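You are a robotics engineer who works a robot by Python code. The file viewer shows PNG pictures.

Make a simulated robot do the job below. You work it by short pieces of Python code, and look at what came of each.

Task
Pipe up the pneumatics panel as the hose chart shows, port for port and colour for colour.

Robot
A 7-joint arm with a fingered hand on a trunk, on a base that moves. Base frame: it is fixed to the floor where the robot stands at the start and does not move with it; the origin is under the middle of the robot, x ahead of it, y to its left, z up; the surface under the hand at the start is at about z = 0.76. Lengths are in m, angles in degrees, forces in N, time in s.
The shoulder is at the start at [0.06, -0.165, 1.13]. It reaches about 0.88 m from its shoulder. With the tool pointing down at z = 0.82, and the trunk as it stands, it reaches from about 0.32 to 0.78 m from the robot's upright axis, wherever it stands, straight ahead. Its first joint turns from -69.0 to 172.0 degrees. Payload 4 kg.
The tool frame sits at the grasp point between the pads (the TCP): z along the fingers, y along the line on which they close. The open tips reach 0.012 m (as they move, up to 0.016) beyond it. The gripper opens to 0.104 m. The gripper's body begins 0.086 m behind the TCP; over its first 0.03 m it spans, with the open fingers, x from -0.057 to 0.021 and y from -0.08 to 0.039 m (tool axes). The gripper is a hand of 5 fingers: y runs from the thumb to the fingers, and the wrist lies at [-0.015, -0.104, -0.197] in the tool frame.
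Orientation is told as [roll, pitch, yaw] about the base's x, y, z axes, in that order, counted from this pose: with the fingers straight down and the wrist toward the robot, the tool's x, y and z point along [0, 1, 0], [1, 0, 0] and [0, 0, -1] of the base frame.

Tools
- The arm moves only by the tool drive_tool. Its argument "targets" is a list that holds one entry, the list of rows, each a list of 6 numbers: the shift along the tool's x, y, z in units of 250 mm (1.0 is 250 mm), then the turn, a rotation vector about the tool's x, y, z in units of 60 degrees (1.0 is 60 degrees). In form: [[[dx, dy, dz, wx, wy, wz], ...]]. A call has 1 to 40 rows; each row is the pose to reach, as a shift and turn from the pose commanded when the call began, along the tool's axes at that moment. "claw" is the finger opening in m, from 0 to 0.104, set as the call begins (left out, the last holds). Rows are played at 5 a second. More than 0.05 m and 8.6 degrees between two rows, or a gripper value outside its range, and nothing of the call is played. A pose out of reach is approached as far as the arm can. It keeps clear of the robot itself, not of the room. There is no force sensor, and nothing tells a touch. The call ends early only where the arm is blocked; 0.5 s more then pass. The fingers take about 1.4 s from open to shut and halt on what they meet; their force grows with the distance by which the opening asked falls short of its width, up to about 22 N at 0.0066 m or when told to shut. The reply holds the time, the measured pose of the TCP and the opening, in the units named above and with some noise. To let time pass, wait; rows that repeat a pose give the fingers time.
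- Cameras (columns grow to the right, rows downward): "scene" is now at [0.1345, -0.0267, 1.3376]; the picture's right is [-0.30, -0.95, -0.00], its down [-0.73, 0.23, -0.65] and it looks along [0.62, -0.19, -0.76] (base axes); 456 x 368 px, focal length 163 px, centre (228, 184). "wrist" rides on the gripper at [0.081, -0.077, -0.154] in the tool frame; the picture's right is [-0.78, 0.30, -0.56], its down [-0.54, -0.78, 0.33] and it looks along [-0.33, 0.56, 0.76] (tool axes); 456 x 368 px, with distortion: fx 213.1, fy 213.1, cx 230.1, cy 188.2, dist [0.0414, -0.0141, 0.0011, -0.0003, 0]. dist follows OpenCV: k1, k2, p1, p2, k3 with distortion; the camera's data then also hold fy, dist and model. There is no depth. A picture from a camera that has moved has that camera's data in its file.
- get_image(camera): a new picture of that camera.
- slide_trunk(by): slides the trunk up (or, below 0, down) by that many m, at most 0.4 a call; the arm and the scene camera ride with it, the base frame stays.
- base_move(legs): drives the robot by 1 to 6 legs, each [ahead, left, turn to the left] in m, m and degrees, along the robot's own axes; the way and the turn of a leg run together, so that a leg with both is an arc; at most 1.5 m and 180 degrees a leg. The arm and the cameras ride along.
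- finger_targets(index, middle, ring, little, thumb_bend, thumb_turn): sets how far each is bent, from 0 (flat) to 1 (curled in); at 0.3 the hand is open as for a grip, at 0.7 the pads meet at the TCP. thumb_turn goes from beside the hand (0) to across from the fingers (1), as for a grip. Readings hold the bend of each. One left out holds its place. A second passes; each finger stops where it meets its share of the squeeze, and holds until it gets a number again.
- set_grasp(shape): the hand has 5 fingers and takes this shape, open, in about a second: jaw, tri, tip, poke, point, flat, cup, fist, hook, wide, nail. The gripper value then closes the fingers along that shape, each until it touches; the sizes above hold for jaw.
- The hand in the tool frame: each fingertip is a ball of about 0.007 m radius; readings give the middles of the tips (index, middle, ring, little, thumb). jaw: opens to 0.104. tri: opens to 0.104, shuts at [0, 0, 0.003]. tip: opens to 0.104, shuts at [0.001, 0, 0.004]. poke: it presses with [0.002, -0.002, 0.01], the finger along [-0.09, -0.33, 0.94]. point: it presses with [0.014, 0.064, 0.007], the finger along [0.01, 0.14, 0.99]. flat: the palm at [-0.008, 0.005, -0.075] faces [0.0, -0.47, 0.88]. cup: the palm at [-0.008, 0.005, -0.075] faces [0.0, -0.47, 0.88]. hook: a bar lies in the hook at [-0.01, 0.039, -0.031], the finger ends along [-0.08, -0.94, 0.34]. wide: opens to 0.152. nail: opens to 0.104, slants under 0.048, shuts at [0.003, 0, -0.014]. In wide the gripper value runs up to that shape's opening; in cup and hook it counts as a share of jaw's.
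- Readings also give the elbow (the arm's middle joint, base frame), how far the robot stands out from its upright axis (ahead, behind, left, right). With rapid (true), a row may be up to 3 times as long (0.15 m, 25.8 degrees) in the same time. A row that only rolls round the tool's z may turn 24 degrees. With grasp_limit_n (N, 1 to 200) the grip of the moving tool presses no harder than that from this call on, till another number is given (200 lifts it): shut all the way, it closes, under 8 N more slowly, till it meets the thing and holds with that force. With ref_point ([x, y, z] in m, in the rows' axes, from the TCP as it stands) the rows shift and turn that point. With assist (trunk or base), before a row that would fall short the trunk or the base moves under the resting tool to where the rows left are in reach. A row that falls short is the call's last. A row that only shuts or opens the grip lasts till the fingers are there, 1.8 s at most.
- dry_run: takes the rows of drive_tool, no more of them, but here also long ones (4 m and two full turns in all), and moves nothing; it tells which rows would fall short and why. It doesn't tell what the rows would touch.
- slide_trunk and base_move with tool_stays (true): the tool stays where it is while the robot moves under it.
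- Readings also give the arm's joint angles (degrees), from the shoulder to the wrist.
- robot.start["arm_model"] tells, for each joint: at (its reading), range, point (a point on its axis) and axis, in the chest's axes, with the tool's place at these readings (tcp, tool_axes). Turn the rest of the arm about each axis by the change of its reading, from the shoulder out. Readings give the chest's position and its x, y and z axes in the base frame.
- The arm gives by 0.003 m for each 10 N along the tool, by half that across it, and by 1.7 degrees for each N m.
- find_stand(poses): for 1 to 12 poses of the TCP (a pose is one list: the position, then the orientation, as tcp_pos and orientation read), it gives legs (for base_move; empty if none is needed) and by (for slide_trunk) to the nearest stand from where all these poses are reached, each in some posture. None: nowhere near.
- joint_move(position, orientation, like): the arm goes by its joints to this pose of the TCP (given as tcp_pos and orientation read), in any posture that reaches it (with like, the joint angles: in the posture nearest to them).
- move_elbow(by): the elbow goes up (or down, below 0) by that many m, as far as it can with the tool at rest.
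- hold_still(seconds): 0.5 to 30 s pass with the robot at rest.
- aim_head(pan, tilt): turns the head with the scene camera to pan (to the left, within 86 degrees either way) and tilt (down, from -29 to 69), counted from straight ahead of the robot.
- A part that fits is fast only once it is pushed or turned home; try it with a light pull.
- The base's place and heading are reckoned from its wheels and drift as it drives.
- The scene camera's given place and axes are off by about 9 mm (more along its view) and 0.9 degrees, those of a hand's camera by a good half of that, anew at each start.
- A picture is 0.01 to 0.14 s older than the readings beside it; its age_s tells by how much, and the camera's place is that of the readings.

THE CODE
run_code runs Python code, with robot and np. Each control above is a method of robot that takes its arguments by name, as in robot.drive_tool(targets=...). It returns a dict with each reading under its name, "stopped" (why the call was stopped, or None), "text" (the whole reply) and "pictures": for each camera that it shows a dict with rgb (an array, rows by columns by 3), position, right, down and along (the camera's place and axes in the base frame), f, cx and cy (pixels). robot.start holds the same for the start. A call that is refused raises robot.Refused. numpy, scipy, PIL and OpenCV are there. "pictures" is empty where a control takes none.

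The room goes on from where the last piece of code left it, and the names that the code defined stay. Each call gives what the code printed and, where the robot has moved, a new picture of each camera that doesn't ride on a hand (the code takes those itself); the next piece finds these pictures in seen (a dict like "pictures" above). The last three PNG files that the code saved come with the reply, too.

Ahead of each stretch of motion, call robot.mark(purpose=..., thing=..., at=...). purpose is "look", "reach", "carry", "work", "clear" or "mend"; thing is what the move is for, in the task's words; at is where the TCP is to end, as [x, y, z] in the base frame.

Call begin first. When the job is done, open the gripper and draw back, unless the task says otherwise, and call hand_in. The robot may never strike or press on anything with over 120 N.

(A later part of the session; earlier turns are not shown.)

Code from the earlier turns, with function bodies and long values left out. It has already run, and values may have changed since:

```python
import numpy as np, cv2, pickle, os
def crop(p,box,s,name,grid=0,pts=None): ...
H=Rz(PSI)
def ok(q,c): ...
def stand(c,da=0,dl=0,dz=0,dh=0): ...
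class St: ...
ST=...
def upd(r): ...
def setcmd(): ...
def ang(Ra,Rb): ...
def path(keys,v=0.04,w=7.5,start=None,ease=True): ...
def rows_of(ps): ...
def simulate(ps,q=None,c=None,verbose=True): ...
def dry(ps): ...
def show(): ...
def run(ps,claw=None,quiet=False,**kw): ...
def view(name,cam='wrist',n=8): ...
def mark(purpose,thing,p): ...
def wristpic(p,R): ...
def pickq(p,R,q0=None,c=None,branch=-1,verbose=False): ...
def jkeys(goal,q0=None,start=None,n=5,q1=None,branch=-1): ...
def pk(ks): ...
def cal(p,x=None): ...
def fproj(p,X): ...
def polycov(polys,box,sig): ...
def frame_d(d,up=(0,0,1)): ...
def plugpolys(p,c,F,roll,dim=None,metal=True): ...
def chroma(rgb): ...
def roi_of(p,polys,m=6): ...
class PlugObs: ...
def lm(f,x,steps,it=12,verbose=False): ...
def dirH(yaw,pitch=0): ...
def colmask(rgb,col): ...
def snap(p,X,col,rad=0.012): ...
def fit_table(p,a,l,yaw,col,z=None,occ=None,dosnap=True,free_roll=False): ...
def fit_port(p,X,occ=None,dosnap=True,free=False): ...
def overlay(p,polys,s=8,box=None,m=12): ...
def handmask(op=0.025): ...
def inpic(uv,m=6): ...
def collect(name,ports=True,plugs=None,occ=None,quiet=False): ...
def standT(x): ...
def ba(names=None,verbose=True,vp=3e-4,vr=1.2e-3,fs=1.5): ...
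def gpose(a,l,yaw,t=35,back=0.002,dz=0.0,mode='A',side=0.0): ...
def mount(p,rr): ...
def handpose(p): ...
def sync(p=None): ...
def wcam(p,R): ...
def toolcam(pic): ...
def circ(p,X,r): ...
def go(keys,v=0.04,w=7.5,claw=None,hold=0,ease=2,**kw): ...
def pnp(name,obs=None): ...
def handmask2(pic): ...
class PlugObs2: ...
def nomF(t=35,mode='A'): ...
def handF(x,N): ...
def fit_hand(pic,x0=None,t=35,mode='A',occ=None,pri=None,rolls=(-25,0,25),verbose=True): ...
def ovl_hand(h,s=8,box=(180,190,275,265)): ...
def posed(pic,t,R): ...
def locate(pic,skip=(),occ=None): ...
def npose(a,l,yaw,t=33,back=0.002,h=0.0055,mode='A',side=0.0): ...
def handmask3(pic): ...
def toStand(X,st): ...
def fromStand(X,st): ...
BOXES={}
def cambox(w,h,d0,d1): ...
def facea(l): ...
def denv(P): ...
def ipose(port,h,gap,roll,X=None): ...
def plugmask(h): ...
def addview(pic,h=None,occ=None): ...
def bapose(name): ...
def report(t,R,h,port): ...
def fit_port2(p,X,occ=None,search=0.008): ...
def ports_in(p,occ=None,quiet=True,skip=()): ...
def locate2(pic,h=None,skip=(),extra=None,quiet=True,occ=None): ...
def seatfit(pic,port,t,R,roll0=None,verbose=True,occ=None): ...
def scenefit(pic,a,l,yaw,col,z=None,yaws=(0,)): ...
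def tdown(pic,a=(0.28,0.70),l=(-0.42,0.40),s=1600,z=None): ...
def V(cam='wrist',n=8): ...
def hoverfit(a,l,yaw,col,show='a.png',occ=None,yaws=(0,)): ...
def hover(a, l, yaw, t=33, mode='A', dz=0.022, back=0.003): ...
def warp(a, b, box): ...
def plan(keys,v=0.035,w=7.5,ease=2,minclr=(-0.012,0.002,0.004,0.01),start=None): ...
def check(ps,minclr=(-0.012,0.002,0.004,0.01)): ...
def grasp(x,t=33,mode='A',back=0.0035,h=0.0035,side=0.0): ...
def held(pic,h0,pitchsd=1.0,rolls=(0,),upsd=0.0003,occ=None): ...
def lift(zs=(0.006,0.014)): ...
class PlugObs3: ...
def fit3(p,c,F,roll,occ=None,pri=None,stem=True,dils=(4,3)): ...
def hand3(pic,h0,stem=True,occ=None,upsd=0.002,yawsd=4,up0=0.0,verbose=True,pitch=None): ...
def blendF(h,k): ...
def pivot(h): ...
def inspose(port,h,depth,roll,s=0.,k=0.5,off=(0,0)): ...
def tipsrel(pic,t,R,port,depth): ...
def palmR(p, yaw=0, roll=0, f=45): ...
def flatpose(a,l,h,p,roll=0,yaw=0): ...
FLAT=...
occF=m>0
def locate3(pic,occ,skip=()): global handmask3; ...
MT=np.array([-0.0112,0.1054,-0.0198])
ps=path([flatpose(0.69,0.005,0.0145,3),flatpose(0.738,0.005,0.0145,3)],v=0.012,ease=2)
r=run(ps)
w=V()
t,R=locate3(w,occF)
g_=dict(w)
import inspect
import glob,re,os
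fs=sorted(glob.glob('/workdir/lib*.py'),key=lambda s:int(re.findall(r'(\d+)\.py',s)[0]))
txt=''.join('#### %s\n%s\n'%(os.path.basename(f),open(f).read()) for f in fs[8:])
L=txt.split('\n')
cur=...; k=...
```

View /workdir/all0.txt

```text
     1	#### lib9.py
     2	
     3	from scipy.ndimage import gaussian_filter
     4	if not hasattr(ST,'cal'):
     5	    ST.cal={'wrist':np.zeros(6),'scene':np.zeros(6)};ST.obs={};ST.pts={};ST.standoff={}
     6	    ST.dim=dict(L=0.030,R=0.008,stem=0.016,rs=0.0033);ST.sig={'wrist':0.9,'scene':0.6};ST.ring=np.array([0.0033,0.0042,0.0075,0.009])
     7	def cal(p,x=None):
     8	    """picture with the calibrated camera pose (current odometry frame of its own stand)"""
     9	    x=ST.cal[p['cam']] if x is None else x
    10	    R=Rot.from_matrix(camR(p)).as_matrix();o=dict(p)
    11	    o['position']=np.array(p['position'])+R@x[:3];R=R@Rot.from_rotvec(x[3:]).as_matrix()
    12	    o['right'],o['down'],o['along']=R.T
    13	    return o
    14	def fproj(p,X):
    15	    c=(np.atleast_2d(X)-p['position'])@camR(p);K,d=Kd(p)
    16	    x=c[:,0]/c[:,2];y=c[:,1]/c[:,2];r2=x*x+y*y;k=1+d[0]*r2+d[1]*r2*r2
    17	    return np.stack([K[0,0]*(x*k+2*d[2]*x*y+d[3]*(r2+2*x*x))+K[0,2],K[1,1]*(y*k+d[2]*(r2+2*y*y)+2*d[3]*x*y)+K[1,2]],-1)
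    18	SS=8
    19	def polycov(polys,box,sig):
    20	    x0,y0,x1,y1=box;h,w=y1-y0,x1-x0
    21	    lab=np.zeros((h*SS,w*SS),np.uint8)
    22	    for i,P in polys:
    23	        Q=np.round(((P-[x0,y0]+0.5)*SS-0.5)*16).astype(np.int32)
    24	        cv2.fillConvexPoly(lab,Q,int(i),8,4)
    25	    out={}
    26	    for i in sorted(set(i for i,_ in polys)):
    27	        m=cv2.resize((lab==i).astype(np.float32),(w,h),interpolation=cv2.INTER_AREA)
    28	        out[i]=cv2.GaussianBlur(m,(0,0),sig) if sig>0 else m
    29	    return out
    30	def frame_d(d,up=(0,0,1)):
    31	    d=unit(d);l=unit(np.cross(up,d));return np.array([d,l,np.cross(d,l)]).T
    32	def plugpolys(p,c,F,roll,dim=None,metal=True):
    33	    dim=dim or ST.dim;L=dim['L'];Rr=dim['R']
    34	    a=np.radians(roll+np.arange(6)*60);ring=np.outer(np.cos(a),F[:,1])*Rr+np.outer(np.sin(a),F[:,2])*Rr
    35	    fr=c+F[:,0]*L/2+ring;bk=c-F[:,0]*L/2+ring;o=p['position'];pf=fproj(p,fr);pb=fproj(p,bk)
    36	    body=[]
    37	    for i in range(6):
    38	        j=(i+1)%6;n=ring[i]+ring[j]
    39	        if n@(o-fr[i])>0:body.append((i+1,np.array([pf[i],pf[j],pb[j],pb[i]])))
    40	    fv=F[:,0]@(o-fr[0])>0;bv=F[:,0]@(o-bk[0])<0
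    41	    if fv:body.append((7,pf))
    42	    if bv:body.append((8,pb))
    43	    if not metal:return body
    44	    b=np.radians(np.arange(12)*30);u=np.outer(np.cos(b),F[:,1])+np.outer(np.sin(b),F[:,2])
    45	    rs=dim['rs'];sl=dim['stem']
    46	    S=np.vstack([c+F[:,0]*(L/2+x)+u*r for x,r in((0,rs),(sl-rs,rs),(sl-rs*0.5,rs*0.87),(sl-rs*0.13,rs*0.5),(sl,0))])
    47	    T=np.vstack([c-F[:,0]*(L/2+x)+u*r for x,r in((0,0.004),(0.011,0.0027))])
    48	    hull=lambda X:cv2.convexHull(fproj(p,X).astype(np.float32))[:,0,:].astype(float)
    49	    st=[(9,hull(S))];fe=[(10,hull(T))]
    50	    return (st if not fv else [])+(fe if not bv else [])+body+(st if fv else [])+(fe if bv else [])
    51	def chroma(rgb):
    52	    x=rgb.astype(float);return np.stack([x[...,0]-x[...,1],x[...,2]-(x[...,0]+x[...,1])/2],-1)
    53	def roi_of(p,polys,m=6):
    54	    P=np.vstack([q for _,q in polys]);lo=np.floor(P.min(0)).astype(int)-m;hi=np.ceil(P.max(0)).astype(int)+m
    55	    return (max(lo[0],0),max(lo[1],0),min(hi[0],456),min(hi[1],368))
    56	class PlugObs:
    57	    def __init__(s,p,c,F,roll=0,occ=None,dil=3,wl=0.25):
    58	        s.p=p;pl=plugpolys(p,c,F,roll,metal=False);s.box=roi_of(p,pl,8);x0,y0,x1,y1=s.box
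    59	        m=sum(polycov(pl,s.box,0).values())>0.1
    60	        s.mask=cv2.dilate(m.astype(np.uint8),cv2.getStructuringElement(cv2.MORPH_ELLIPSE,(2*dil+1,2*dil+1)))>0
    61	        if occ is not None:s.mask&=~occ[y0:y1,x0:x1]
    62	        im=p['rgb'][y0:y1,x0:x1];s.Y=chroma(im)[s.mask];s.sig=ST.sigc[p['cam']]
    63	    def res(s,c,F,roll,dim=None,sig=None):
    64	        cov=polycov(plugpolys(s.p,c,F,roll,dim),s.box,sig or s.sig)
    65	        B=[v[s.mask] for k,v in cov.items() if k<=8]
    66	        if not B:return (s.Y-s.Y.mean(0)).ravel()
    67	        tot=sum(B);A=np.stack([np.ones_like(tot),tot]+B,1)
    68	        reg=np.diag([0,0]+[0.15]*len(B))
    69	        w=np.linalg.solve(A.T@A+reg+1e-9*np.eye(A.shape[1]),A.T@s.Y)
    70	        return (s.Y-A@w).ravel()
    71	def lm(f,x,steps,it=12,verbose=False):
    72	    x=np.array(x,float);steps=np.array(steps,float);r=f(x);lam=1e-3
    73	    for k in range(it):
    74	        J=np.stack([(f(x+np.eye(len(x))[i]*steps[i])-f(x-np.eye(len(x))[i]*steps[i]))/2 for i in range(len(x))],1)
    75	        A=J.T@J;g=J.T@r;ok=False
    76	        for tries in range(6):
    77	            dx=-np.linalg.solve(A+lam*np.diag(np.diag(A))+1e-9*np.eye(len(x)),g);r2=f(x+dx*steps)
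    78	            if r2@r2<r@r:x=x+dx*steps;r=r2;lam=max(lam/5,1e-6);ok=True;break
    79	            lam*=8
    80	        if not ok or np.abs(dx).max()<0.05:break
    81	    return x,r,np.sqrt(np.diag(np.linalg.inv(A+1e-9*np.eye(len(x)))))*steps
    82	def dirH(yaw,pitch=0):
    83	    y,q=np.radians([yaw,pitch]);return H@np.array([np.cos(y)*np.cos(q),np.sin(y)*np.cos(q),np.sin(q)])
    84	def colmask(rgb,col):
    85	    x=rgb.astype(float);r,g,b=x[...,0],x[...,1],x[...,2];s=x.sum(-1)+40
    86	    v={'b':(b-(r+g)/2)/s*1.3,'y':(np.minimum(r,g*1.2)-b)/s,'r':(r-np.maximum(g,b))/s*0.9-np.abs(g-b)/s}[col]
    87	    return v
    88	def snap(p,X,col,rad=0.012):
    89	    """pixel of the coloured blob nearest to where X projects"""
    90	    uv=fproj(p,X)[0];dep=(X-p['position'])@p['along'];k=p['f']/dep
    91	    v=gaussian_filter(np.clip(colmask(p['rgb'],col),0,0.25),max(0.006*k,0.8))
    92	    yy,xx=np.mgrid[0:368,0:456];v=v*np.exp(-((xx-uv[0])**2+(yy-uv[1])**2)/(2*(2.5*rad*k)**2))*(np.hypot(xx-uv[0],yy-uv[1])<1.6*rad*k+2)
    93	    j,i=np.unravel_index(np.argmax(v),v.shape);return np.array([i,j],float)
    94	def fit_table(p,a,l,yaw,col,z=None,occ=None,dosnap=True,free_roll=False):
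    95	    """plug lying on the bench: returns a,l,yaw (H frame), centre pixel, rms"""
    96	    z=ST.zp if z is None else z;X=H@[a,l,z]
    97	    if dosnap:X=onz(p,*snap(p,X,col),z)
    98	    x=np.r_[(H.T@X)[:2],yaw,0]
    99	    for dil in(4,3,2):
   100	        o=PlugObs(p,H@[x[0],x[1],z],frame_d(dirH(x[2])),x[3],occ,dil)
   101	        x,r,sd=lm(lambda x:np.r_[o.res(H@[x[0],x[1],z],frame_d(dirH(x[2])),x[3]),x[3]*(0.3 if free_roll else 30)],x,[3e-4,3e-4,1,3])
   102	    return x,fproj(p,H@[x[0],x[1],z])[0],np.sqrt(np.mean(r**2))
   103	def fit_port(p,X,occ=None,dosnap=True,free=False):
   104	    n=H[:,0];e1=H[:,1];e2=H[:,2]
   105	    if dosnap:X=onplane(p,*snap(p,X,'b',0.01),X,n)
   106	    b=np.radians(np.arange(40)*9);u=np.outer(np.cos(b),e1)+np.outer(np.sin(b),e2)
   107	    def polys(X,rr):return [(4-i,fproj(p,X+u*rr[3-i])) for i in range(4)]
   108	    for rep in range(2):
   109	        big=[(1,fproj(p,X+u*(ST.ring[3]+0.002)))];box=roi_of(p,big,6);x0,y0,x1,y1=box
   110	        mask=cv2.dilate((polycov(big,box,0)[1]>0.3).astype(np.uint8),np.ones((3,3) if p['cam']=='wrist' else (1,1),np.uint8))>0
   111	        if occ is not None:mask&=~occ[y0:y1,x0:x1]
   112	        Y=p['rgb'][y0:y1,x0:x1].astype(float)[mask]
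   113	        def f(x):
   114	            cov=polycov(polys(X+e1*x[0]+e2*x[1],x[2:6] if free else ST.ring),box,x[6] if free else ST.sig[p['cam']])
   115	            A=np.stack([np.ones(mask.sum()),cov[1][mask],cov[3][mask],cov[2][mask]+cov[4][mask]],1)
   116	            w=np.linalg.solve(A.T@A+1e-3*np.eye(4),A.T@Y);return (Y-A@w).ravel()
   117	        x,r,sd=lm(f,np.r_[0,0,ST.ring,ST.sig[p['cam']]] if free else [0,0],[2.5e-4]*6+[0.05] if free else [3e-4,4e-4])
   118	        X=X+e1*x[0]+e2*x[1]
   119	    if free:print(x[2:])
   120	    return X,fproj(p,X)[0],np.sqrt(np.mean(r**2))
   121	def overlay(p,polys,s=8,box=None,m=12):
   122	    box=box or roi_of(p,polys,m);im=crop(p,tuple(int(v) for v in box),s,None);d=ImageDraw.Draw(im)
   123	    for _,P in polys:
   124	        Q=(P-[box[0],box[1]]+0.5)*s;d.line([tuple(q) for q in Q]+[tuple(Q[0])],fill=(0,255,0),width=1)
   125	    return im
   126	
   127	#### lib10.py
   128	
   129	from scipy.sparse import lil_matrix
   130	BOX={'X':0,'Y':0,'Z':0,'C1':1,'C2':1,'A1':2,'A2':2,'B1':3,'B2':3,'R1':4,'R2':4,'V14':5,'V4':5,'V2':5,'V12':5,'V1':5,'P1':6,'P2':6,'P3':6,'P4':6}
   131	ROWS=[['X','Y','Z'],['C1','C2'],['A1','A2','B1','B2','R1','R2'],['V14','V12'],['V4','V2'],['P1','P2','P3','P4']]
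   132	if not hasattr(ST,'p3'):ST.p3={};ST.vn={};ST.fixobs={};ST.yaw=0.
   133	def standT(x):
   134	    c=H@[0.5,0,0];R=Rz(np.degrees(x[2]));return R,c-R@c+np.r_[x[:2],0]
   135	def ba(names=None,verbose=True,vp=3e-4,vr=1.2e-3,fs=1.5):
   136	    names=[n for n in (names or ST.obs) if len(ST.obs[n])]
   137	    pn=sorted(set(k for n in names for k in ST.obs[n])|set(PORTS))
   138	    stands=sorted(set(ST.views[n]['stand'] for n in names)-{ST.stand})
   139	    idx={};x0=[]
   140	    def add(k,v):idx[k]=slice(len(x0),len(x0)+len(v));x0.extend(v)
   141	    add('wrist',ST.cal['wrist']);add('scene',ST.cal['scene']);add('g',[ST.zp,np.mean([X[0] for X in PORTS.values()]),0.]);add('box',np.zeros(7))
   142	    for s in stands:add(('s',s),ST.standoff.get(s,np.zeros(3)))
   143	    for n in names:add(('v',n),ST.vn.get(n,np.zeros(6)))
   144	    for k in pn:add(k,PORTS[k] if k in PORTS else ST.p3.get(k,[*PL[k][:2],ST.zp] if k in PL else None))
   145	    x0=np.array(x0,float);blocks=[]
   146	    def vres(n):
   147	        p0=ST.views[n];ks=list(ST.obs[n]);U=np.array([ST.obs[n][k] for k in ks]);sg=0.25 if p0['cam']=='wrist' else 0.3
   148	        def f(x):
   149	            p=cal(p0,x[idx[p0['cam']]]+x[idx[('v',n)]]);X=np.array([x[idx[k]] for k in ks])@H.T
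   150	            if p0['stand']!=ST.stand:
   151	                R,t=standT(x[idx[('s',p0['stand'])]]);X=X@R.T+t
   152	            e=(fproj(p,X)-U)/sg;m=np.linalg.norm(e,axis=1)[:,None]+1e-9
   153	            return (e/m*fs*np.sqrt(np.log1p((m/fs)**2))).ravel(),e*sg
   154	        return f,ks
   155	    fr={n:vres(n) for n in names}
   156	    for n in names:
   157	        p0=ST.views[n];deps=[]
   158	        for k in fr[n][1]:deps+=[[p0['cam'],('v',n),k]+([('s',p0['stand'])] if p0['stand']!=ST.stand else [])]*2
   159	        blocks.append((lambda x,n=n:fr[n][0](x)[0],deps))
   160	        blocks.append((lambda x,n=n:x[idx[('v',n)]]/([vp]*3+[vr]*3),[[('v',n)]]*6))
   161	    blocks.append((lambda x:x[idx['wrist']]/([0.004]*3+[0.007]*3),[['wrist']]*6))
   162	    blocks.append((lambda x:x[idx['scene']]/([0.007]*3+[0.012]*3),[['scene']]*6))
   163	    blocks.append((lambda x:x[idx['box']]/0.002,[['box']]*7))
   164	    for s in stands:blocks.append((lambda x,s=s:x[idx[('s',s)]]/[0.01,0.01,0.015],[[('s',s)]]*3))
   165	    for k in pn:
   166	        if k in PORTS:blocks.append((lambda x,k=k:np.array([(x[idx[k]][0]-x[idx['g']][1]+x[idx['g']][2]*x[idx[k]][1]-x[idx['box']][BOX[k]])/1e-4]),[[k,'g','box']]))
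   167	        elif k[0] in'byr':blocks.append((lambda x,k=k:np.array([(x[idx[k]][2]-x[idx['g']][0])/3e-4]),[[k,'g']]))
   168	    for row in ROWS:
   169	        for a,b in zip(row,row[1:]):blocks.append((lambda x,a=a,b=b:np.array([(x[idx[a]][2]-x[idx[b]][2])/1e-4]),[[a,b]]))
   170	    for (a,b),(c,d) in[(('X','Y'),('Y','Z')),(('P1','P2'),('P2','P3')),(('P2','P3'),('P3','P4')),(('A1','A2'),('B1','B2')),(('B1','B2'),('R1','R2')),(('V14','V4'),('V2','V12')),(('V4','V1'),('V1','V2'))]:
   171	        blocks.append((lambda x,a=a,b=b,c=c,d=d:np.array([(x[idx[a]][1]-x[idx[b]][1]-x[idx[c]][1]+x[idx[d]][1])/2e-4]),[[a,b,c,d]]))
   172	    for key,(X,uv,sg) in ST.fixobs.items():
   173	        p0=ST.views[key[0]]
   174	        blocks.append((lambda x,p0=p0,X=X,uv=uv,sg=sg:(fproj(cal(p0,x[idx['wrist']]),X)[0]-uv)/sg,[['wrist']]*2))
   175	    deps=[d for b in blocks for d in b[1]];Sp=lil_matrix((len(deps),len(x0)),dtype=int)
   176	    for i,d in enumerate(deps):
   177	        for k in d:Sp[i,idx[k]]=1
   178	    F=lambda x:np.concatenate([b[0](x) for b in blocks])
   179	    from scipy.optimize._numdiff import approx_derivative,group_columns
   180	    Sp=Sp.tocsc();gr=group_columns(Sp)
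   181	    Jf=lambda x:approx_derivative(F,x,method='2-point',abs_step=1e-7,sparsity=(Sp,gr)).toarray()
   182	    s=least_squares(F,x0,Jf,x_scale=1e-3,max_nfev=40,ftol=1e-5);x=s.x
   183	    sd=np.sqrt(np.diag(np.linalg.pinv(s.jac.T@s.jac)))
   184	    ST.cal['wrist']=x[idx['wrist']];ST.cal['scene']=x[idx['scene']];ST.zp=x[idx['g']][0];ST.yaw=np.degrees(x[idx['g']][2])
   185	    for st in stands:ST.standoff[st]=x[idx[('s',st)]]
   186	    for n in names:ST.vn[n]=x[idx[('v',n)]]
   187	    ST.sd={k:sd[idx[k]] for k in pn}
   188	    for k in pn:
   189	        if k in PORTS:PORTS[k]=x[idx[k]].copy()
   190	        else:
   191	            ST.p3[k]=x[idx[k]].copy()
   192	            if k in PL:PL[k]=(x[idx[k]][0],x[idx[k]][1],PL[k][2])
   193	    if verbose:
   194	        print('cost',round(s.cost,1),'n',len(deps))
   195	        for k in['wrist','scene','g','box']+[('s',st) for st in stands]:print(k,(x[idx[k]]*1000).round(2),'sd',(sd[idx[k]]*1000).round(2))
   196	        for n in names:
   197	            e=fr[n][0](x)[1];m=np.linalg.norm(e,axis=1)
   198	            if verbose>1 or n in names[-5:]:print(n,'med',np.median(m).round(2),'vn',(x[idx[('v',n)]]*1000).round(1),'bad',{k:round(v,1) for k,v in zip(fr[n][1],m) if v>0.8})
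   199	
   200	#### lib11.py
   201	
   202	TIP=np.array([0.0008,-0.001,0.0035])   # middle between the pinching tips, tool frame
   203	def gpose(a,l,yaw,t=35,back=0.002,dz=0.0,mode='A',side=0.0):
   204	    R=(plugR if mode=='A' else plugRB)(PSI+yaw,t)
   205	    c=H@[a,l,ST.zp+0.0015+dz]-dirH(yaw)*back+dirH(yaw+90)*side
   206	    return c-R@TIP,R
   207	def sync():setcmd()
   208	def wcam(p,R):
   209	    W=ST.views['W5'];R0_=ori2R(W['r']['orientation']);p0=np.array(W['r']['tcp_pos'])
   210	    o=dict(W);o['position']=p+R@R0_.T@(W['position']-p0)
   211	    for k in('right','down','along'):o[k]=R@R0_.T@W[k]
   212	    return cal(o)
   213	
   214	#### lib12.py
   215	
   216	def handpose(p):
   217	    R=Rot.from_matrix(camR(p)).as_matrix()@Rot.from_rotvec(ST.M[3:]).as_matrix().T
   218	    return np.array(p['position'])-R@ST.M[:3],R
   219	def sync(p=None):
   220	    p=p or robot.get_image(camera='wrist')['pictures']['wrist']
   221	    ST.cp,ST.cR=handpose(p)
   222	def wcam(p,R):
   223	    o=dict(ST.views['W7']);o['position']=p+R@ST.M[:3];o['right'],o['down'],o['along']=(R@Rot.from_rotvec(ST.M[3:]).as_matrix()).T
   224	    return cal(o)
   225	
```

View /workdir/all1.txt

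```text
     1	def toolcam(pic):
     2	    """the picture with its camera placed in the tool frame"""
     3	    o=wcam(np.zeros(3),np.eye(3));o['rgb']=pic['rgb'];return o
     4	def circ(p,X,r):
     5	    d=unit(X-p['position']);F=frame_d(d,(0.3,0.5,0.8));b=np.radians(np.arange(24)*15)
     6	    return fproj(p,X+r*(np.outer(np.cos(b),F[:,1])+np.outer(np.sin(b),F[:,2])))
     7	
     8	#### lib13.py
     9	
    10	def handmask2(pic):
    11	    tc=toolcam(pic);ft=np.array(pic['r']['fingertips']);th=fproj(tc,ft[4])[0]
    12	    m=np.zeros((368,456),np.uint8)
    13	    cv2.fillPoly(m,[np.array([(456,222),(370,168),(318,140),(296,141),(282,152),(258,165),(240,183),(233,198),(246,208),(252,214),(252,230),(248,245),(250,270),(262,286),(290,279),(322,267),(335,305),(360,335),(388,356),(390,368),(456,368)])],1)
    14	    cv2.fillPoly(m,[np.round(th+np.array([(-11,0),(-8,-7),(-3,-10.5),(3,-10.5),(10,-8),(16,-6),(32,-7),(36,28),(14,23),(-3,16),(-10,9)])).astype(np.int32)],1)
    15	    return m>0
    16	class PlugObs2:
    17	    """chroma silhouette + luma inner edges"""
    18	    def __init__(s,p,c,F,roll=0,occ=None,dil=3,wl=0.6):
    19	        s.p=p;pl=plugpolys(p,c,F,roll,metal=False);s.box=roi_of(p,pl,8);x0,y0,x1,y1=s.box
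    20	        m=sum(polycov(pl,s.box,0).values())
    21	        s.mask=cv2.dilate((m>0.1).astype(np.uint8),cv2.getStructuringElement(cv2.MORPH_ELLIPSE,(2*dil+1,2*dil+1)))>0
    22	        cov=polycov(plugpolys(p,c,F,roll),s.box,0.8)
    23	        s.m2=(cv2.GaussianBlur(m,(0,0),0.8)>0.9)&(cov.get(9,0)+cov.get(10,0)<0.05)
    24	        if occ is not None:s.mask&=~occ[y0:y1,x0:x1];s.m2&=~occ[y0:y1,x0:x1]
    25	        im=p['rgb'][y0:y1,x0:x1];s.Y=chroma(im)[s.mask];s.L=(im.astype(float)@[0.3,0.59,0.11])[s.m2];s.wl=wl
    26	        yy,xx=np.mgrid[y0:y1,x0:x1];a,b=fproj(p,[c-F[:,0]*0.013,c+F[:,0]*0.013]);e=(b-a)/np.sum((b-a)**2)
    27	        s.u=((xx-a[0])*e[0]+(yy-a[1])*e[1]-0.5)*2;s.v=(-(xx-a[0])*e[1]+(yy-a[1])*e[0])*2
    28	    def res(s,c,F,roll,dim=None):
    29	        cov=polycov(plugpolys(s.p,c,F,roll,dim),s.box,0);out=[]
    30	        for sig,mask,Y,w in((ST.sigc[s.p['cam']],s.mask,s.Y,1),(ST.sig[s.p['cam']],s.m2,s.L,s.wl)):
    31	            B=[cv2.GaussianBlur(v,(0,0),sig)[mask] for k,v in cov.items() if k<=8]
    32	            if not B or mask.sum()<5:out.append((Y-Y.mean(0)).ravel()*w);continue
    33	            tot=sum(B);u=s.u[mask];v=s.v[mask]
    34	            A=np.stack([np.ones_like(tot),tot,(1-tot)*u,(1-tot)*v]+B+[b*u for b in B]+[b*u*u for b in B],1)
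    35	            reg=np.diag([1e-3,1e-3,1,1]+[0.1]*len(B)+[1.]*len(B)+[1.]*len(B))
    36	            x=np.linalg.solve(A.T@A+reg,A.T@Y);out.append((Y-A@x).ravel()*w)
    37	        return np.concatenate(out)
    38	def nomF(t=35,mode='A'):
    39	    R=(plugR if mode=='A' else plugRB)(0,t);return R.T   # columns: plug d, left, up in tool axes
    40	def handF(x,N):return N@Rz(x[3])@Ry(-x[4])
    41	def fit_hand(pic,x0=None,t=33,mode='A',occ=None,pri=None,rolls=(-25,0,25),verbose=True):
    42	    """x = centre (d,left,up from the middle of the tips), yaw, pitch, roll"""
    43	    tc=toolcam(pic);ft=np.array(pic['r']['fingertips']);mid=(ft[0]+ft[4])/2;N=nomF(t,mode)
    44	    oc=handmask3(pic) if occ is None else handmask3(pic)|occ
    45	    x0=np.array([0.002,0,-0.0015,0,0,0.] if x0 is None else x0,float)
    46	    mu,sg=pri or (np.array([0.002,0,-0.001,0,0,0]),np.array([0.01,0.0003,0.001,4,3,1e3]))
    47	    C=lambda x:mid+N@x[:3];best=None
    48	    for ro in rolls:
    49	        x=x0.copy();x[5]+=ro
    50	        for dil in(5,3,3):
    51	            o=PlugObs2(tc,C(x),handF(x,N),x[5],oc,dil)
    52	            f=lambda x:np.r_[o.res(C(x),handF(x,N),x[5])/6,(x-mu)/sg]
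    53	            x,r,sd=lm(f,x,[3e-4,3e-4,4e-4,1,1.5,3])
    54	        e=np.mean(r**2)
    55	        if best is None or e<best[0]:best=(e,x,sd)
    56	    e,x,sd=best;c=C(x);F=handF(x,N);tip=c+F[:,0]*(ST.dim['L']/2+ST.dim['stem'])
    57	    if verbose:print('in hand: c mm',(x[:3]*1000).round(1),'yaw,pitch,roll',x[3:].round(1),'sd',(sd[:3]*1000).round(2),sd[3:].round(1),'rms',round(6*np.sqrt(e),1),'tip px',fproj(tc,tip)[0].round(1))
    58	    return dict(x=x,c=c,F=F,tip=tip,tc=tc,N=N)
    59	def ovl_hand(h,s=8,box=(190,180,280,260)):return overlay(h['tc'],plugpolys(h['tc'],h['c'],h['F'],h['x'][5]),s,box)
    60	
    61	#### lib15.py
    62	
    63	NT=np.array([0.002,-0.0003,-0.0143])
    64	def npose(a,l,yaw,t=33,back=0.002,h=0.0055,mode='A',side=0.0):
    65	    R=(plugR if mode=='A' else plugRB)(PSI+yaw,t)
    66	    c=H@[a,l,ZT+h]-dirH(yaw)*back+dirH(yaw+90)*side
    67	    return c-R@NT,R
    68	def handmask3(pic):
    69	    tc=toolcam(pic);ft=np.array(pic['r']['fingertips']);th=fproj(tc,ft[4])[0];ix=fproj(tc,ft[0])[0]
    70	    m=np.zeros((368,456),np.uint8)
    71	    cv2.fillPoly(m,[np.array([(456,222),(370,168),(318,140),(296,141),(282,150),(262,158),(243,183),(240,196),(254,212),(253,226),(257,232),(254,250),(250,270),(255,294),(272,303),(290,293),(322,270),(335,305),(360,335),(388,356),(390,368),(456,368)])],1)
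    72	    cv2.fillPoly(m,[np.round(th+np.array([(-11.5,-2),(-8,-8.5),(-3,-11.5),(4,-11.5),(9,-8),(12,-2),(12,12),(30,12),(30,48),(0,46),(-18,40),(-21,24),(-12,12)])).astype(np.int32)],1)
    73	    cv2.circle(m,(int(round(ix[0])),int(round(ix[1]))),9,1,-1)
    74	    return m>0
    75	
    76	#### lib16.py
    77	
    78	HANDS=np.array([[-0.008,0.0,-0.034,0.008],[-0.01,0.03,-0.032,0.009],[-0.026,0.0,-0.04,0.008],[-0.028,0.028,-0.037,0.009],[-0.038,-0.002,-0.05,0.007],[-0.043,0.022,-0.048,0.008],
    79	 [0.002,0.030,-0.02,0.0075],[0.006,0.043,-0.042,0.009],[0.002,-0.038,-0.024,0.0095],[0.003,-0.045,-0.06,0.015],[0.008,0.03,-0.075,0.015],[-0.04,0.02,-0.075,0.018],[-0.035,-0.01,-0.10,0.023],[0,0.01,-0.09,0.024],[-0.005,-0.035,-0.10,0.025],
    80	 [-0.015,-0.045,-0.125,0.036],[-0.015,-0.075,-0.16,0.042],[-0.015,-0.104,-0.197,0.058],[0.083,-0.081,-0.16,0.016],[0.05,-0.08,-0.16,0.008]])
    81	if not hasattr(ST,'seated'):ST.seated={}
    82	def facea(l):return PORTS['B2'][0]-np.radians(ST.yaw)*(l-PORTS['B2'][1])
    83	def denv(P):
    84	    t=dbox(P,[0.265,-0.83,0.73],[0.83,0.39,ZT])
    85	    Q=P.copy();Q[:,0]-=facea(P[:,1])
    86	    pn=np.minimum(dbox(Q,[0.035,-0.415,0.76],[0.07,0.24,1.108]),dbox(Q,[0.025,-0.415,0.76],[0.17,0.24,0.785]))
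    87	    for b in BOXES.values():pn=np.minimum(pn,dbox(Q,[0,b[0],b[2]],[0.04,b[1],b[3]]))
    88	    pn=np.minimum(pn,dbox(Q,[0.005,-0.39,1.03],[0.04,-0.15,1.075]))
    89	    for l in(0.158,0.04,-0.079):pn=np.minimum(pn,dbox(Q,[0.006,l-0.01,0.96],[0.03,l+0.01,0.988]))
    90	    for n in ST.seated:
    91	        X=PORTS[n];pn=np.minimum(pn,dbox(Q,[-0.033,X[1]-0.002,X[2]-0.002],[0,X[1]+0.002,X[2]+0.002])-0.0055)
    92	    Q=P-CH_BL;M=np.array([CH_U,CH_V,np.cross(CH_U,CH_V)])
    93	    c=np.minimum(dbox(Q@M.T,[0,0,-0.005],[CH_W,CH_H,0.005]),dbox(Q@np.array([CH_U,CH_N,[0,0,1]]).T,[0.1,0.06,0],[CH_W-0.1,0.19,0.12]))
    94	    return np.array([t,pn,c,0.83-P[:,0]])
    95	def ipose(port,h,gap,roll,X=None):
    96	    """hand pose that puts the held plug's tip 'gap' in front of the port, on its axis"""
    97	    Fw=Rz(PSI+ST.yaw)@Rx(roll);R=Fw@h['F'].T
    98	    X=H@PORTS[port] if X is None else X
    99	    return X-Fw[:,0]*gap-R@h['tip'],R
   100	
   101	#### lib17.py
   102	
   103	def fit_port2(p,X,occ=None,search=0.008):
   104	    n=H[:,0];e1=dirH(90+ST.yaw);e2=H[:,2]
   105	    b=np.radians(np.arange(40)*9);u=np.outer(np.cos(b),e1)+np.outer(np.sin(b),e2)
   106	    rgb=p['rgb'].astype(float);C=rgb[...,2]-rgb[...,0]*0.97
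   107	    def model(X,box):
   108	        cov=polycov([(1,fproj(p,X+u*ST.ring[2])),(2,fproj(p,X+u*ST.ring[1]))],box,ST.sigc[p['cam']]);return cov[1]
   109	    uv0=fproj(p,X)[0];k=p['f']/((X-p['position'])@p['along']);m=int(np.ceil(search*k))
   110	    big=[(1,fproj(p,X+u*ST.ring[3]))];box=roi_of(p,big,4);x0,y0,x1,y1=box
   111	    T=model(X,box);T0=T-T.mean()
   112	    Cp=np.pad(C if occ is None else np.where(occ,0,C),m,mode='edge')[y0:y1+2*m,x0:x1+2*m]
   113	    sc=cv2.matchTemplate(Cp.astype(np.float32),T0.astype(np.float32),cv2.TM_CCORR)
   114	    j,i=np.unravel_index(np.argmax(sc),sc.shape);sh=np.array([i-m,j-m],float)
   115	    # shift the ring across the line of sight (keeps its distance), then refine
   116	    Rc=camR(p);dep=(X-p['position'])@p['along']
   117	    mv=lambda s:p['position']+ray(p,*(uv0+s))*np.linalg.norm(X-p['position'])
   118	    for rep in range(2):
   119	        X1=mv(sh);big=[(1,fproj(p,X1+u*ST.ring[3]))];box=roi_of(p,big,6);x0,y0,x1,y1=box
   120	        mask=cv2.dilate((polycov(big,box,0)[1]>0.3).astype(np.uint8),cv2.getStructuringElement(cv2.MORPH_ELLIPSE,(5,5)))>0
   121	        full=mask.sum()
   122	        if occ is not None:mask&=~occ[y0:y1,x0:x1]
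   123	        if mask.sum()<0.6*full:return None
   124	        Y=C[y0:y1,x0:x1][mask];W=[0]
   125	        def f(s):
   126	            A=np.stack([np.ones(mask.sum()),model(mv(s),box)[mask]],1);w=np.linalg.lstsq(A,Y,rcond=None)[0];W[0]=w;return Y-A@w
   127	        sh,r,sd=lm(f,sh,[0.4,0.4]);f(sh)
   128	    return uv0+sh,W[0][1],np.sqrt(np.mean(r**2))
   129	def ports_in(p,occ=None,quiet=True,skip=()):
   130	    out={}
   131	    for n,X in PORTS.items():
   132	        if n in ST.seated or n in skip:continue
   133	        X=H@X;c=(X-p['position'])@camR(p)
   134	        if c[2]<0.03 or np.hypot(c[0],c[1])/c[2]>1.5:continue
   135	        uv=fproj(p,X)[0]
   136	        if not inpic(uv,10) or (occ is not None and occ[int(uv[1]),int(uv[0])]):continue
   137	        try:res=fit_port2(p,X,occ)
   138	        except Exception as e:res=None
   139	        if res is None:continue
   140	        good=res[1]>45 and res[2]<0.1*res[1] and inpic(res[0],8)
   141	        if not quiet:print('   ',n,res[0].round(1),'shift',(res[0]-uv).round(1),'amp',round(res[1]),'rms',round(res[2],1),'' if good else 'REJ')
   142	        if good:out[n]=res[0]
   143	    return out
   144	
   145	#### lib18.py
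   146	
   147	def scenefit(pic,a,l,yaw,col,z=None,yaws=(0,)):
   148	    p=cal(pic);best=None
   149	    for dy in yaws:
   150	        x,uv,rms=fit_table(p,a,l,yaw+dy,col,z)
   151	        if best is None or rms<best[1]:best=(x,rms)
   152	    print('scene fit',best[0][:3].round(4),'rms',round(best[1],1));return best[0][:3]
   153	def tdown(pic,a=(0.28,0.70),l=(-0.42,0.40),s=1600,z=None):
   154	    return topdown(cal(pic),ST.zp if z is None else z,a,l,s,grid=0.05)
   155	ST.n=40
   156	def V(cam='wrist',n=8):
   157	    ST.n+=1;return view(('W' if cam=='wrist' else 'S')+str(ST.n),cam,n)
   158	
   159	#### lib19.py
   160	
   161	def plan(keys,v=0.035,w=7.5,ease=2,check=True):
   162	    ps=path(keys,v,w,ease=ease);simulate(ps)
   163	    if check:
   164	        for i in range(0,1):
   165	            d=robot.dry_run(targets=[rows_of(ps[:40])])['text'].split('\n')[0]
   166	            if 'every row' not in d:print('DRY:',d);ST.dryok=False
   167	            else:ST.dryok=True
   168	    return ps
   169	def hoverfit(a,l,yaw,col,show='a.png',occ=None,yaws=(0,)):
   170	    """picture from the hover pose; plug on the bench in the frame of the camera's data"""
   171	    w=V();sync(w);p=cal(w);oc=handmask3(w) if occ is None else handmask3(w)|occ;best=None
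   172	    for dy in yaws:
   173	        x,uv,rms=fit_table(p,a,l,yaw+dy,col,occ=oc,dosnap=False)
   174	        o=PlugObs2(p,H@[x[0],x[1],ST.zp],frame_d(dirH(x[2])),0,oc,3)
   175	        x,r_,sd=lm(lambda y:np.r_[o.res(H@[y[0],y[1],ST.zp],frame_d(dirH(y[2])),y[3])/6,y[3]/3],x,[3e-4,3e-4,1,3])
   176	        e=6*np.sqrt(np.mean(r_**2))
   177	        if best is None or e<best[0]:best=(e,x)
   178	    e,x=best;print('hover fit',x.round(4),'rms',round(e,1))
   179	    if show:hcat([overlay(p,plugpolys(p,H@[x[0],x[1],ST.zp],frame_d(dirH(x[2])),0),6,(170,160,300,290)),crop(w,(0,0,456,368),2,None)],show)
   180	    return x[:3]
   181	def hover(a,l,yaw,t=33,mode='A',dz=0.022,back=0.003):
   182	    # above the plug and a little toward the thumb, so that the hand camera sees it between the tips
   183	    return npose(a,l,yaw,t,back=back,h=0.007+dz,mode=mode,side=(0.004 if mode=='A' else -0.004))
   184	
   185	#### lib20.py
   186	
   187	def plan(keys,v=0.035,w=7.5,ease=2,minclr=(-0.012,0.002,0.004,0.01),start=None):
   188	    ps=path(keys,v,w,ease=ease,start=start);return check(ps,minclr)
   189	def check(ps,minclr=(-0.012,0.002,0.004,0.01)):
   190	    q=ST.q.copy();hc=[];ac=[];mg=[]
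   191	    for p,R in ps:
   192	        q,e=ik(p,R,q,ST.ch);hc.append(hand_clear(p,R));ac.append(arm_clear(q,ST.ch));mg.append(margin(q).min() if e<1e-3 else -e*1000)
   193	    h_,a_=np.min(hc,0),np.min(ac,0)
   194	    print('rows',len(ps),'hand',h_.round(3),np.argmin(hc,0),'arm',a_.round(3),np.argmin(ac,0),'margin',np.round(min(mg)),'q',np.round(q),'elbow',(H.T@fk(q,ST.ch)[2][3]).round(2))
   195	    ST.ok=bool((np.minimum(h_,a_)>np.array(minclr)).all());ST.qend=q
   196	    d=robot.dry_run(targets=[rows_of(ps[:40])])['text'].split('\n')[0]
   197	    if 'every row' not in d:print('DRY:',d);ST.ok=False
   198	    if not ST.ok:print('NOT OK')
   199	    return ps
   200	PRG=(np.array([0.003,0.001,0.0,0,0,0]),np.array([0.01,0.003,0.0003,6,0.4,1e3]))
   201	def grasp(x,t=33,mode='A',back=0.0035,h=0.0035,side=0.0):
   202	    g=npose(*x,t=t,back=back,h=h,mode=mode,side=side);ST.t=t;ST.mode=mode
   203	    ps=path([(g[0]+[0,0,0.009],g[1]),g],v=0.009,ease=1)
   204	    run(ps,quiet=True)
   205	    run([g]*3,claw=0.0,grasp_limit_n=5)
   206	    w=V();hh=fit_hand(w,x0=[back,0,0,0,0,0],t=t,mode=mode,pri=PRG,rolls=(-15,15));ST.h=hh;ST.hw=w
   207	    return hh
   208	def held(pic,h0,pitchsd=1.0,rolls=(0,),upsd=0.0003,occ=None):
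   209	    x=h0['x'];pri=(np.array([x[0],x[1],-0.0002,x[3],0.3,0]),np.array([0.01,0.002,upsd,6,pitchsd,1e3]))
   210	    return fit_hand(pic,x,t=ST.t,mode=ST.mode,pri=pri,rolls=rolls,occ=occ)
   211	def lift(zs=(0.006,0.014)):
   212	    return [(ST.cp+[0,0,z],ST.cR) for z in zs]
   213	
   214	#### lib21.py
   215	
   216	class PlugObs3:
   217	    """luma (inpainted background, faces, shaded stem) + chroma silhouette"""
   218	    def __init__(s,p,c,F,roll=0,occ=None,dil=3,stem=True,wl=0.7):
   219	        s.p=p;s.stem=stem;s.wl=wl
   220	        pl=plugpolys(p,c,F,roll);s.box=roi_of(p,pl,9);x0,y0,x1,y1=s.box
   221	        cov=polycov(pl,s.box,0);z=np.zeros((y1-y0,x1-x0),np.float32)
   222	        body=sum(v for k,v in cov.items() if k<=8)+z;st=cov.get(9,z);fe=cov.get(10,z)
   223	
```

View /workdir/all2.txt

```text
     1	        D=lambda m,d:cv2.dilate(m.astype(np.uint8),cv2.getStructuringElement(cv2.MORPH_ELLIPSE,(2*d+1,2*d+1)))>0
     2	        oc=np.zeros_like(z,bool) if occ is None else occ[y0:y1,x0:x1]
     3	        s.mc=D(body>0.1,dil)&~oc
     4	        obj=(body>0.1)|((st>0.1)&stem)
     5	        s.ml=D(obj,max(dil-1,2))&~oc&~D(fe>0.2,2)
     6	        if not stem:s.ml&=~D(st>0.2,2)
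     7	        im=p['rgb'][y0:y1,x0:x1];hole=D((body+st+fe)>0.1,max(dil-1,2))|oc
     8	        bg=cv2.inpaint(np.ascontiguousarray(im),hole.astype(np.uint8),3,cv2.INPAINT_NS).astype(float)
     9	        lum=[0.3,0.59,0.11];s.L=(im.astype(float)@lum)[s.ml];s.BL=(bg@lum)[s.ml];s.C=chroma(im)[s.mc]
    10	        yy,xx=np.mgrid[y0:y1,x0:x1];a,b=fproj(p,[c-F[:,0]*0.013,c+F[:,0]*0.013]);e=(b-a)/np.sum((b-a)**2)
    11	        s.u=((xx-a[0])*e[0]+(yy-a[1])*e[1]-0.5)*2;s.v=(-(xx-a[0])*e[1]+(yy-a[1])*e[0])*2
    12	        k=4;s.k=k;Y,X=np.mgrid[0:(y1-y0)*k,0:(x1-x0)*k];K,d=Kd(p)
    13	        n=cv2.undistortPoints(np.stack([(X+.5)/k-.5+x0,(Y+.5)/k-.5+y0],-1).reshape(-1,1,2).astype(float),K,d)[:,0]
    14	        rays=np.c_[n,np.ones(len(n))]@camR(p).T;s.rays=rays/np.linalg.norm(rays,axis=1)[:,None];s.sh=Y.shape
    15	        s.sel=np.nonzero(cv2.resize(D(st>0.05,7).astype(np.uint8),(s.sh[1],s.sh[0]),interpolation=cv2.INTER_NEAREST).ravel())[0]
    16	        s.wt=None
    17	    def stembasis(s,c,F,dim):
    18	        o=s.p['position'];d=F[:,0];r=s.rays[s.sel];rs=dim['rs'];A=c+d*(dim['L']/2-0.003);Ln=dim['stem']-rs+0.003
    19	        w=o-A;b=r@d;t=np.clip((w@d-b*(r@w))/(1-b*b),0,Ln)
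    20	        q=A+t[:,None]*d-o;off=(r*np.sum(q*r,1)[:,None]-q)/rs
    21	        ev=unit(np.cross(d,A-o));nv=off@ev;rho=np.linalg.norm(off,axis=1);nu=np.sqrt(np.maximum(rho**2-nv**2,0))
    22	        al=np.clip((1-rho)/0.07+0.5,0,1);nz=np.sqrt(np.clip(1-rho**2,0,1))
    23	        out=[]
    24	        for f in(al,al*nz**2,al*nz**6,al*nz**16,al*nv,al*nv*nz**4,al*nv*nz**12,al*nv**2*nz**8,al*nz**6*(t/Ln-0.5),al*nu*nz**4):
    25	            m=np.zeros(s.sh[0]*s.sh[1],np.float32);m[s.sel]=f
    26	            out.append(cv2.resize(m.reshape(s.sh),(s.sh[1]//s.k,s.sh[0]//s.k),interpolation=cv2.INTER_AREA))
    27	        return out
    28	    def res(s,c,F,roll,dim=None,img=False):
    29	        dim=dim or ST.dim;pl=plugpolys(s.p,c,F,roll,dim,metal=False);cov=polycov(pl,s.box,0)
    30	        sb=[]
    31	        if s.stem:
    32	            sb=s.stembasis(c,F,dim);side=sum(v for k,v in cov.items() if k!=7)
    33	            if 7 in cov:
    34	                vis=polycov([q for q in plugpolys(s.p,c,F,roll,dim) if q[0]!=10],s.box,0)
    35	                f=np.where(side+cov[7]>0.01,np.clip(vis[9]/np.maximum(sb[0],1e-3),0,1),1);sb=[b*f for b in sb];cov={k:vis[k] for k in cov}
    36	            else:sb=[b*(1-side) for b in sb]
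    37	        G=lambda v,sg,m:cv2.GaussianBlur(v.astype(np.float32),(0,0),sg)[m]
    38	        sg=ST.sigc[s.p['cam']];B=[G(v,sg,s.mc) for v in cov.values()];tot=sum(B);u=s.u[s.mc];v_=s.v[s.mc]
    39	        A=np.stack([np.ones_like(tot),tot,(1-tot)*u,(1-tot)*v_]+B+[b*u for b in B]+[b*u*u for b in B],1)
    40	        reg=np.diag([1e-3,1e-3,1,1]+[0.1]*len(B)+[0.5]*(2*len(B)))
    41	        rc=(s.C-A@np.linalg.solve(A.T@A+reg,A.T@s.C)).ravel()
    42	        sg=ST.sig[s.p['cam']];B=[G(v,sg,s.ml) for v in cov.values()];Sb=[G(b,sg,s.ml) for b in sb];u=s.u[s.ml]
    43	        a0=sum(cov.values())+(sb[0] if sb else 0);al=G(a0,sg,s.ml);halo=G(a0,1.8,s.ml)
    44	        A=np.stack([(1-al)*halo*s.BL/100]+B+[b*u for b in B]+[b*u*u for b in B]+[b*u**3 for b in B]+Sb,1);Y=s.L-(1-al)*s.BL
    45	        reg=np.diag([2.]+[0.003]*len(B)+[0.3]*(3*len(B))+([1e-3,0.01,0.01,0.01,0.1,0.02,0.02,0.02,0.1,0.1] if sb else []))
    46	        wt=1-0.5*np.clip(1-al,0,1)
    47	        x=np.linalg.solve((A*wt[:,None]**2).T@A+reg,(A*wt[:,None]**2).T@Y);rl=(Y-A@x)*wt
    48	        if img:
    49	            m=np.zeros(s.ml.shape);m[s.ml]=rl;return m
    50	        r=np.r_[rc,rl*s.wl];return np.sign(r)*5*np.sqrt(2*(np.sqrt(1+(r/5)**2)-1))
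    51	def fit3(p,c,F,roll,occ=None,pri=None,stem=True,dils=(4,3)):
    52	    """free 6-dof refinement; pri(c,F) gives prior residuals"""
    53	    x=np.zeros(6);x[5]=roll
    54	    geo=lambda x:(c+F@x[:3],F@Rz(x[3])@Ry(-x[4]))
    55	    for dil in dils:
    56	        o=PlugObs3(p,*geo(x),x[5],occ,dil,stem)
    57	        x,r,sd=lm(lambda x:np.r_[o.res(*geo(x),x[5])/6,pri(*geo(x)) if pri else []],x,[2e-4,2e-4,4e-4,0.7,1.2,2],it=15)
    58	    return geo(x)+(x[5],6*np.sqrt(np.mean(r**2)),sd,o)
    59	
    60	#### lib22.py
    61	
    62	def hand3(pic,h0,stem=True,occ=None,upsd=0.002,yawsd=4,up0=0.0,verbose=True,pitch=None):
    63	    tc=toolcam(pic);ft=np.array(pic['r']['fingertips']);mid=(ft[0]+ft[4])/2;N=h0['N']
    64	    oc=handmask3(pic) if occ is None else handmask3(pic)|occ
    65	    def xs(c,F):
    66	        d=N.T@F[:,0];return np.r_[N.T@(c-mid),np.degrees([np.arctan2(d[1],d[0]),np.arcsin(d[2])])]
    67	    def pri(c,F):
    68	        x=xs(c,F);return np.array([(x[1]-0.0003)/0.0015,(x[2]-up0)/upsd,(x[3]-1)/yawsd,(x[4]-pitch[0])/pitch[1] if pitch else 0])
    69	    c,F,ro,e,sd,o=fit3(tc,h0['c'],h0['F'],h0['x'][5],oc,pri,stem)
    70	    x=np.r_[xs(c,F),0];F0=handF(x,N);x[5]=ro+np.degrees(np.arctan2(F[:,1]@F0[:,2],F[:,1]@F0[:,1]));x[5]=(x[5]+30)%60-30
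    71	    tip=c+F0[:,0]*(ST.dim['L']/2+ST.dim['stem'])
    72	    if verbose:print('in hand: c mm',(x[:3]*1000).round(1),'yaw,pitch,roll',x[3:].round(1),'sd up,pitch',(sd[2]*1000).round(1),sd[4].round(1),'rms',round(e,1),'tip',(N.T@(tip-NT)*1000).round(1),'px',fproj(tc,tip)[0].round(1))
    73	    return dict(x=x,c=c,F=F0,tip=tip,tc=tc,N=N,e=e)
    74	
    75	#### lib23.py
    76	
    77	def blendF(h,k):
    78	    x=h['x'].copy();x[3:5]*=(1-k);return handF(x,h['N'])
    79	def pivot(h):return h['c']-h['F'][:,0]*h['x'][0]
    80	def inspose(port,h,depth,roll,s=0.,k=0.5,off=(0,0)):
    81	    """hand pose with the plug's nose 'depth' inside the port; s: how far the plug has levelled in the pinch, k: how far the hand keeps its own lean"""
    82	    Fw=Rz(PSI+ST.yaw)@Rx(roll);R=Fw@blendF(h,k).T
    83	    Pv=pivot(h);tip=Pv+blendF(h,s)[:,0]*np.linalg.norm(h['tip']-Pv)
    84	    return H@PORTS[port]+Fw[:,0]*depth+dirH(90)*off[0]+np.array([0,0,off[1]])-R@tip,R
    85	
    86	
    87	
```

```python
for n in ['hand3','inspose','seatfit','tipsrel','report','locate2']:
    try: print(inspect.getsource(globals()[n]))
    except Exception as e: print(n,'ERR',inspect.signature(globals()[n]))
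print(MT, FLAT, BOXES)
s=V('scene');w=V('wrist')
crop(s,(0,0,456,368),2.5,'a.png');crop(w,(0,0,456,368),2.5,'b.png')
tdown(s,a=(0.28,0.82),l=(-0.42,0.40),s=1400).save('c.png')
show()
print(ST.r['text'])
```

```text
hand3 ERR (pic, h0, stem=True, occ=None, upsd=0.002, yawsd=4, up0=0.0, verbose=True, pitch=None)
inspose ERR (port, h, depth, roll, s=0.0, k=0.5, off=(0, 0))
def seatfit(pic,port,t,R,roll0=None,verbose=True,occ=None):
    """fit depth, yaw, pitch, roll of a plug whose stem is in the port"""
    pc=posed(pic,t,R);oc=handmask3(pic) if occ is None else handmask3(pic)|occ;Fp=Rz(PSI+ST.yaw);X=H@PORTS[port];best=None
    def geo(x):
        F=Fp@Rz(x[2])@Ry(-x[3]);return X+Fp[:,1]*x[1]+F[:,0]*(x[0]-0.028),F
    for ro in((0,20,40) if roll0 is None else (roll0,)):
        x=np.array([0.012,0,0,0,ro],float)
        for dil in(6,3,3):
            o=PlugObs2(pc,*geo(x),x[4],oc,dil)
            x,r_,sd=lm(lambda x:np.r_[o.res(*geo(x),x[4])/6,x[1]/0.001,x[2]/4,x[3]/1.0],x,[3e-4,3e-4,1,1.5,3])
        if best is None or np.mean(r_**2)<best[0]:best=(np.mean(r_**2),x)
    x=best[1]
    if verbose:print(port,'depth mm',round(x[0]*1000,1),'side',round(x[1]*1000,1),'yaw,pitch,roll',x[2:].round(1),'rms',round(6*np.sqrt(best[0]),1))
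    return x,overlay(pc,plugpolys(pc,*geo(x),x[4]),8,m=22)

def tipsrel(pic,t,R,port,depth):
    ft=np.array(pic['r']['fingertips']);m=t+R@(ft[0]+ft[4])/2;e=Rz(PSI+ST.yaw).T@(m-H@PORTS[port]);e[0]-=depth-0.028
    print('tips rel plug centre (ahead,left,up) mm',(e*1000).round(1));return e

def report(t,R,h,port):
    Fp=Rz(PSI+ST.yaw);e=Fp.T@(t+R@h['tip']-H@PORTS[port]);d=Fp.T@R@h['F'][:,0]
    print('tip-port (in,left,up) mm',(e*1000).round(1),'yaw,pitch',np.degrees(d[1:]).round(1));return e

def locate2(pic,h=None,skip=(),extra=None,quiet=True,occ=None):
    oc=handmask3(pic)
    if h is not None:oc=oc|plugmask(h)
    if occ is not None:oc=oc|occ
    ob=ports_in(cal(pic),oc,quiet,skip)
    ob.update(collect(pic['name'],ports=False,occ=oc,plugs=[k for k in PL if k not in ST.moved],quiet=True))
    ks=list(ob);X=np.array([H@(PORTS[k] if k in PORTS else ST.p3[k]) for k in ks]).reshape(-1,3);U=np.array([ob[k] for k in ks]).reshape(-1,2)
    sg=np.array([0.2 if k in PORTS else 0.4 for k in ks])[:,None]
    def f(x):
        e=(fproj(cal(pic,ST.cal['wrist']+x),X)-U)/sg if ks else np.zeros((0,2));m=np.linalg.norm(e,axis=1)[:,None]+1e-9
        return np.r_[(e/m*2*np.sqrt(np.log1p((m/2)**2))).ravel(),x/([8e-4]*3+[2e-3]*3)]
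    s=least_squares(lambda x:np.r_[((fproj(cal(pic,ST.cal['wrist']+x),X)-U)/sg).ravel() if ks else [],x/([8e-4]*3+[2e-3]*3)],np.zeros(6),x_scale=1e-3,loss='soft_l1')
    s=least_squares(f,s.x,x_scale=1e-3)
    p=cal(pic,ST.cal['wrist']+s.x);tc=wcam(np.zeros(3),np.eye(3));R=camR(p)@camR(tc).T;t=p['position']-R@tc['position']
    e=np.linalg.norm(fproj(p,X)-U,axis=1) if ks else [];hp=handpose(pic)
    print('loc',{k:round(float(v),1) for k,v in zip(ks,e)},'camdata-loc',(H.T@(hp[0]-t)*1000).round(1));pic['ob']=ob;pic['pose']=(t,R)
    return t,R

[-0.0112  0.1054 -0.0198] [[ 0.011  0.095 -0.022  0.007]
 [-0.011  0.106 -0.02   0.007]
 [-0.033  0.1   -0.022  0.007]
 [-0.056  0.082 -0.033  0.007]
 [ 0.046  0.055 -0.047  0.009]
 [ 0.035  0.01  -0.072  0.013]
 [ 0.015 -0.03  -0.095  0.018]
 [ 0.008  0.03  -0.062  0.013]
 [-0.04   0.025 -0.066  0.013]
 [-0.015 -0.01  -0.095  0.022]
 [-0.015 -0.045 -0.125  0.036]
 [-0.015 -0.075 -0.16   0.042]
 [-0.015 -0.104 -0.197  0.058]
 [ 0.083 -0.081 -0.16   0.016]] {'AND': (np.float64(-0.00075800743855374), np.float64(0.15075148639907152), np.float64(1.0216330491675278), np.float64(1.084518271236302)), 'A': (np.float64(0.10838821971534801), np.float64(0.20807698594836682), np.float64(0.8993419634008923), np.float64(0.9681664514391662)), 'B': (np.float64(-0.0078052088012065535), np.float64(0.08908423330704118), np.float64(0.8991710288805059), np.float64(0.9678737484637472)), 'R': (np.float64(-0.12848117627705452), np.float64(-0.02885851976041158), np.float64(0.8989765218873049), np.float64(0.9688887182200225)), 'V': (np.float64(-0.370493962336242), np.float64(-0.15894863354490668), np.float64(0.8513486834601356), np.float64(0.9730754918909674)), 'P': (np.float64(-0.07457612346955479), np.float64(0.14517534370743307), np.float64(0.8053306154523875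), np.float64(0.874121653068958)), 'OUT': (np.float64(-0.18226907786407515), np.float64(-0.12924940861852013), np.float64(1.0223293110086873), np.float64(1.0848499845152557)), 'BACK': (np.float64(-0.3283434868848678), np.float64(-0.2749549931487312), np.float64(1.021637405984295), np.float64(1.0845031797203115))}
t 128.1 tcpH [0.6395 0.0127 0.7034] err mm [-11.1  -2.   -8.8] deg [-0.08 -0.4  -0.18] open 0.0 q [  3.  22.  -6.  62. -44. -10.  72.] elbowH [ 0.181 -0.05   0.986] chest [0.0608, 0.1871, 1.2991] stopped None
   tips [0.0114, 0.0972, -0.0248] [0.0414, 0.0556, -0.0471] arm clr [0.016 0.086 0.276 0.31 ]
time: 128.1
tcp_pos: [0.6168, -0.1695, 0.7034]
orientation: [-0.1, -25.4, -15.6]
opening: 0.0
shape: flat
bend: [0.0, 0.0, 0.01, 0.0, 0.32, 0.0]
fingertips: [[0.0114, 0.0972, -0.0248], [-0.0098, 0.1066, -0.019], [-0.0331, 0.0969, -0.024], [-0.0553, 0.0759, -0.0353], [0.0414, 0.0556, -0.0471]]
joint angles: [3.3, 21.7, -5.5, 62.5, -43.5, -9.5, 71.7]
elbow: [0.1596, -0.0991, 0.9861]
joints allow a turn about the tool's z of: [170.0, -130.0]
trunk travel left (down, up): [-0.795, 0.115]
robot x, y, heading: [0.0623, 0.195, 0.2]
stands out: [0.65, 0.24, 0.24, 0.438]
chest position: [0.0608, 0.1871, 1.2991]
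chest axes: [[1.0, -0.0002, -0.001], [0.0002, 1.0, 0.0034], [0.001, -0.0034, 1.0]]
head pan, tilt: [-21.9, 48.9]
at 128 s; pictures: a.png, b.png, c.png
```

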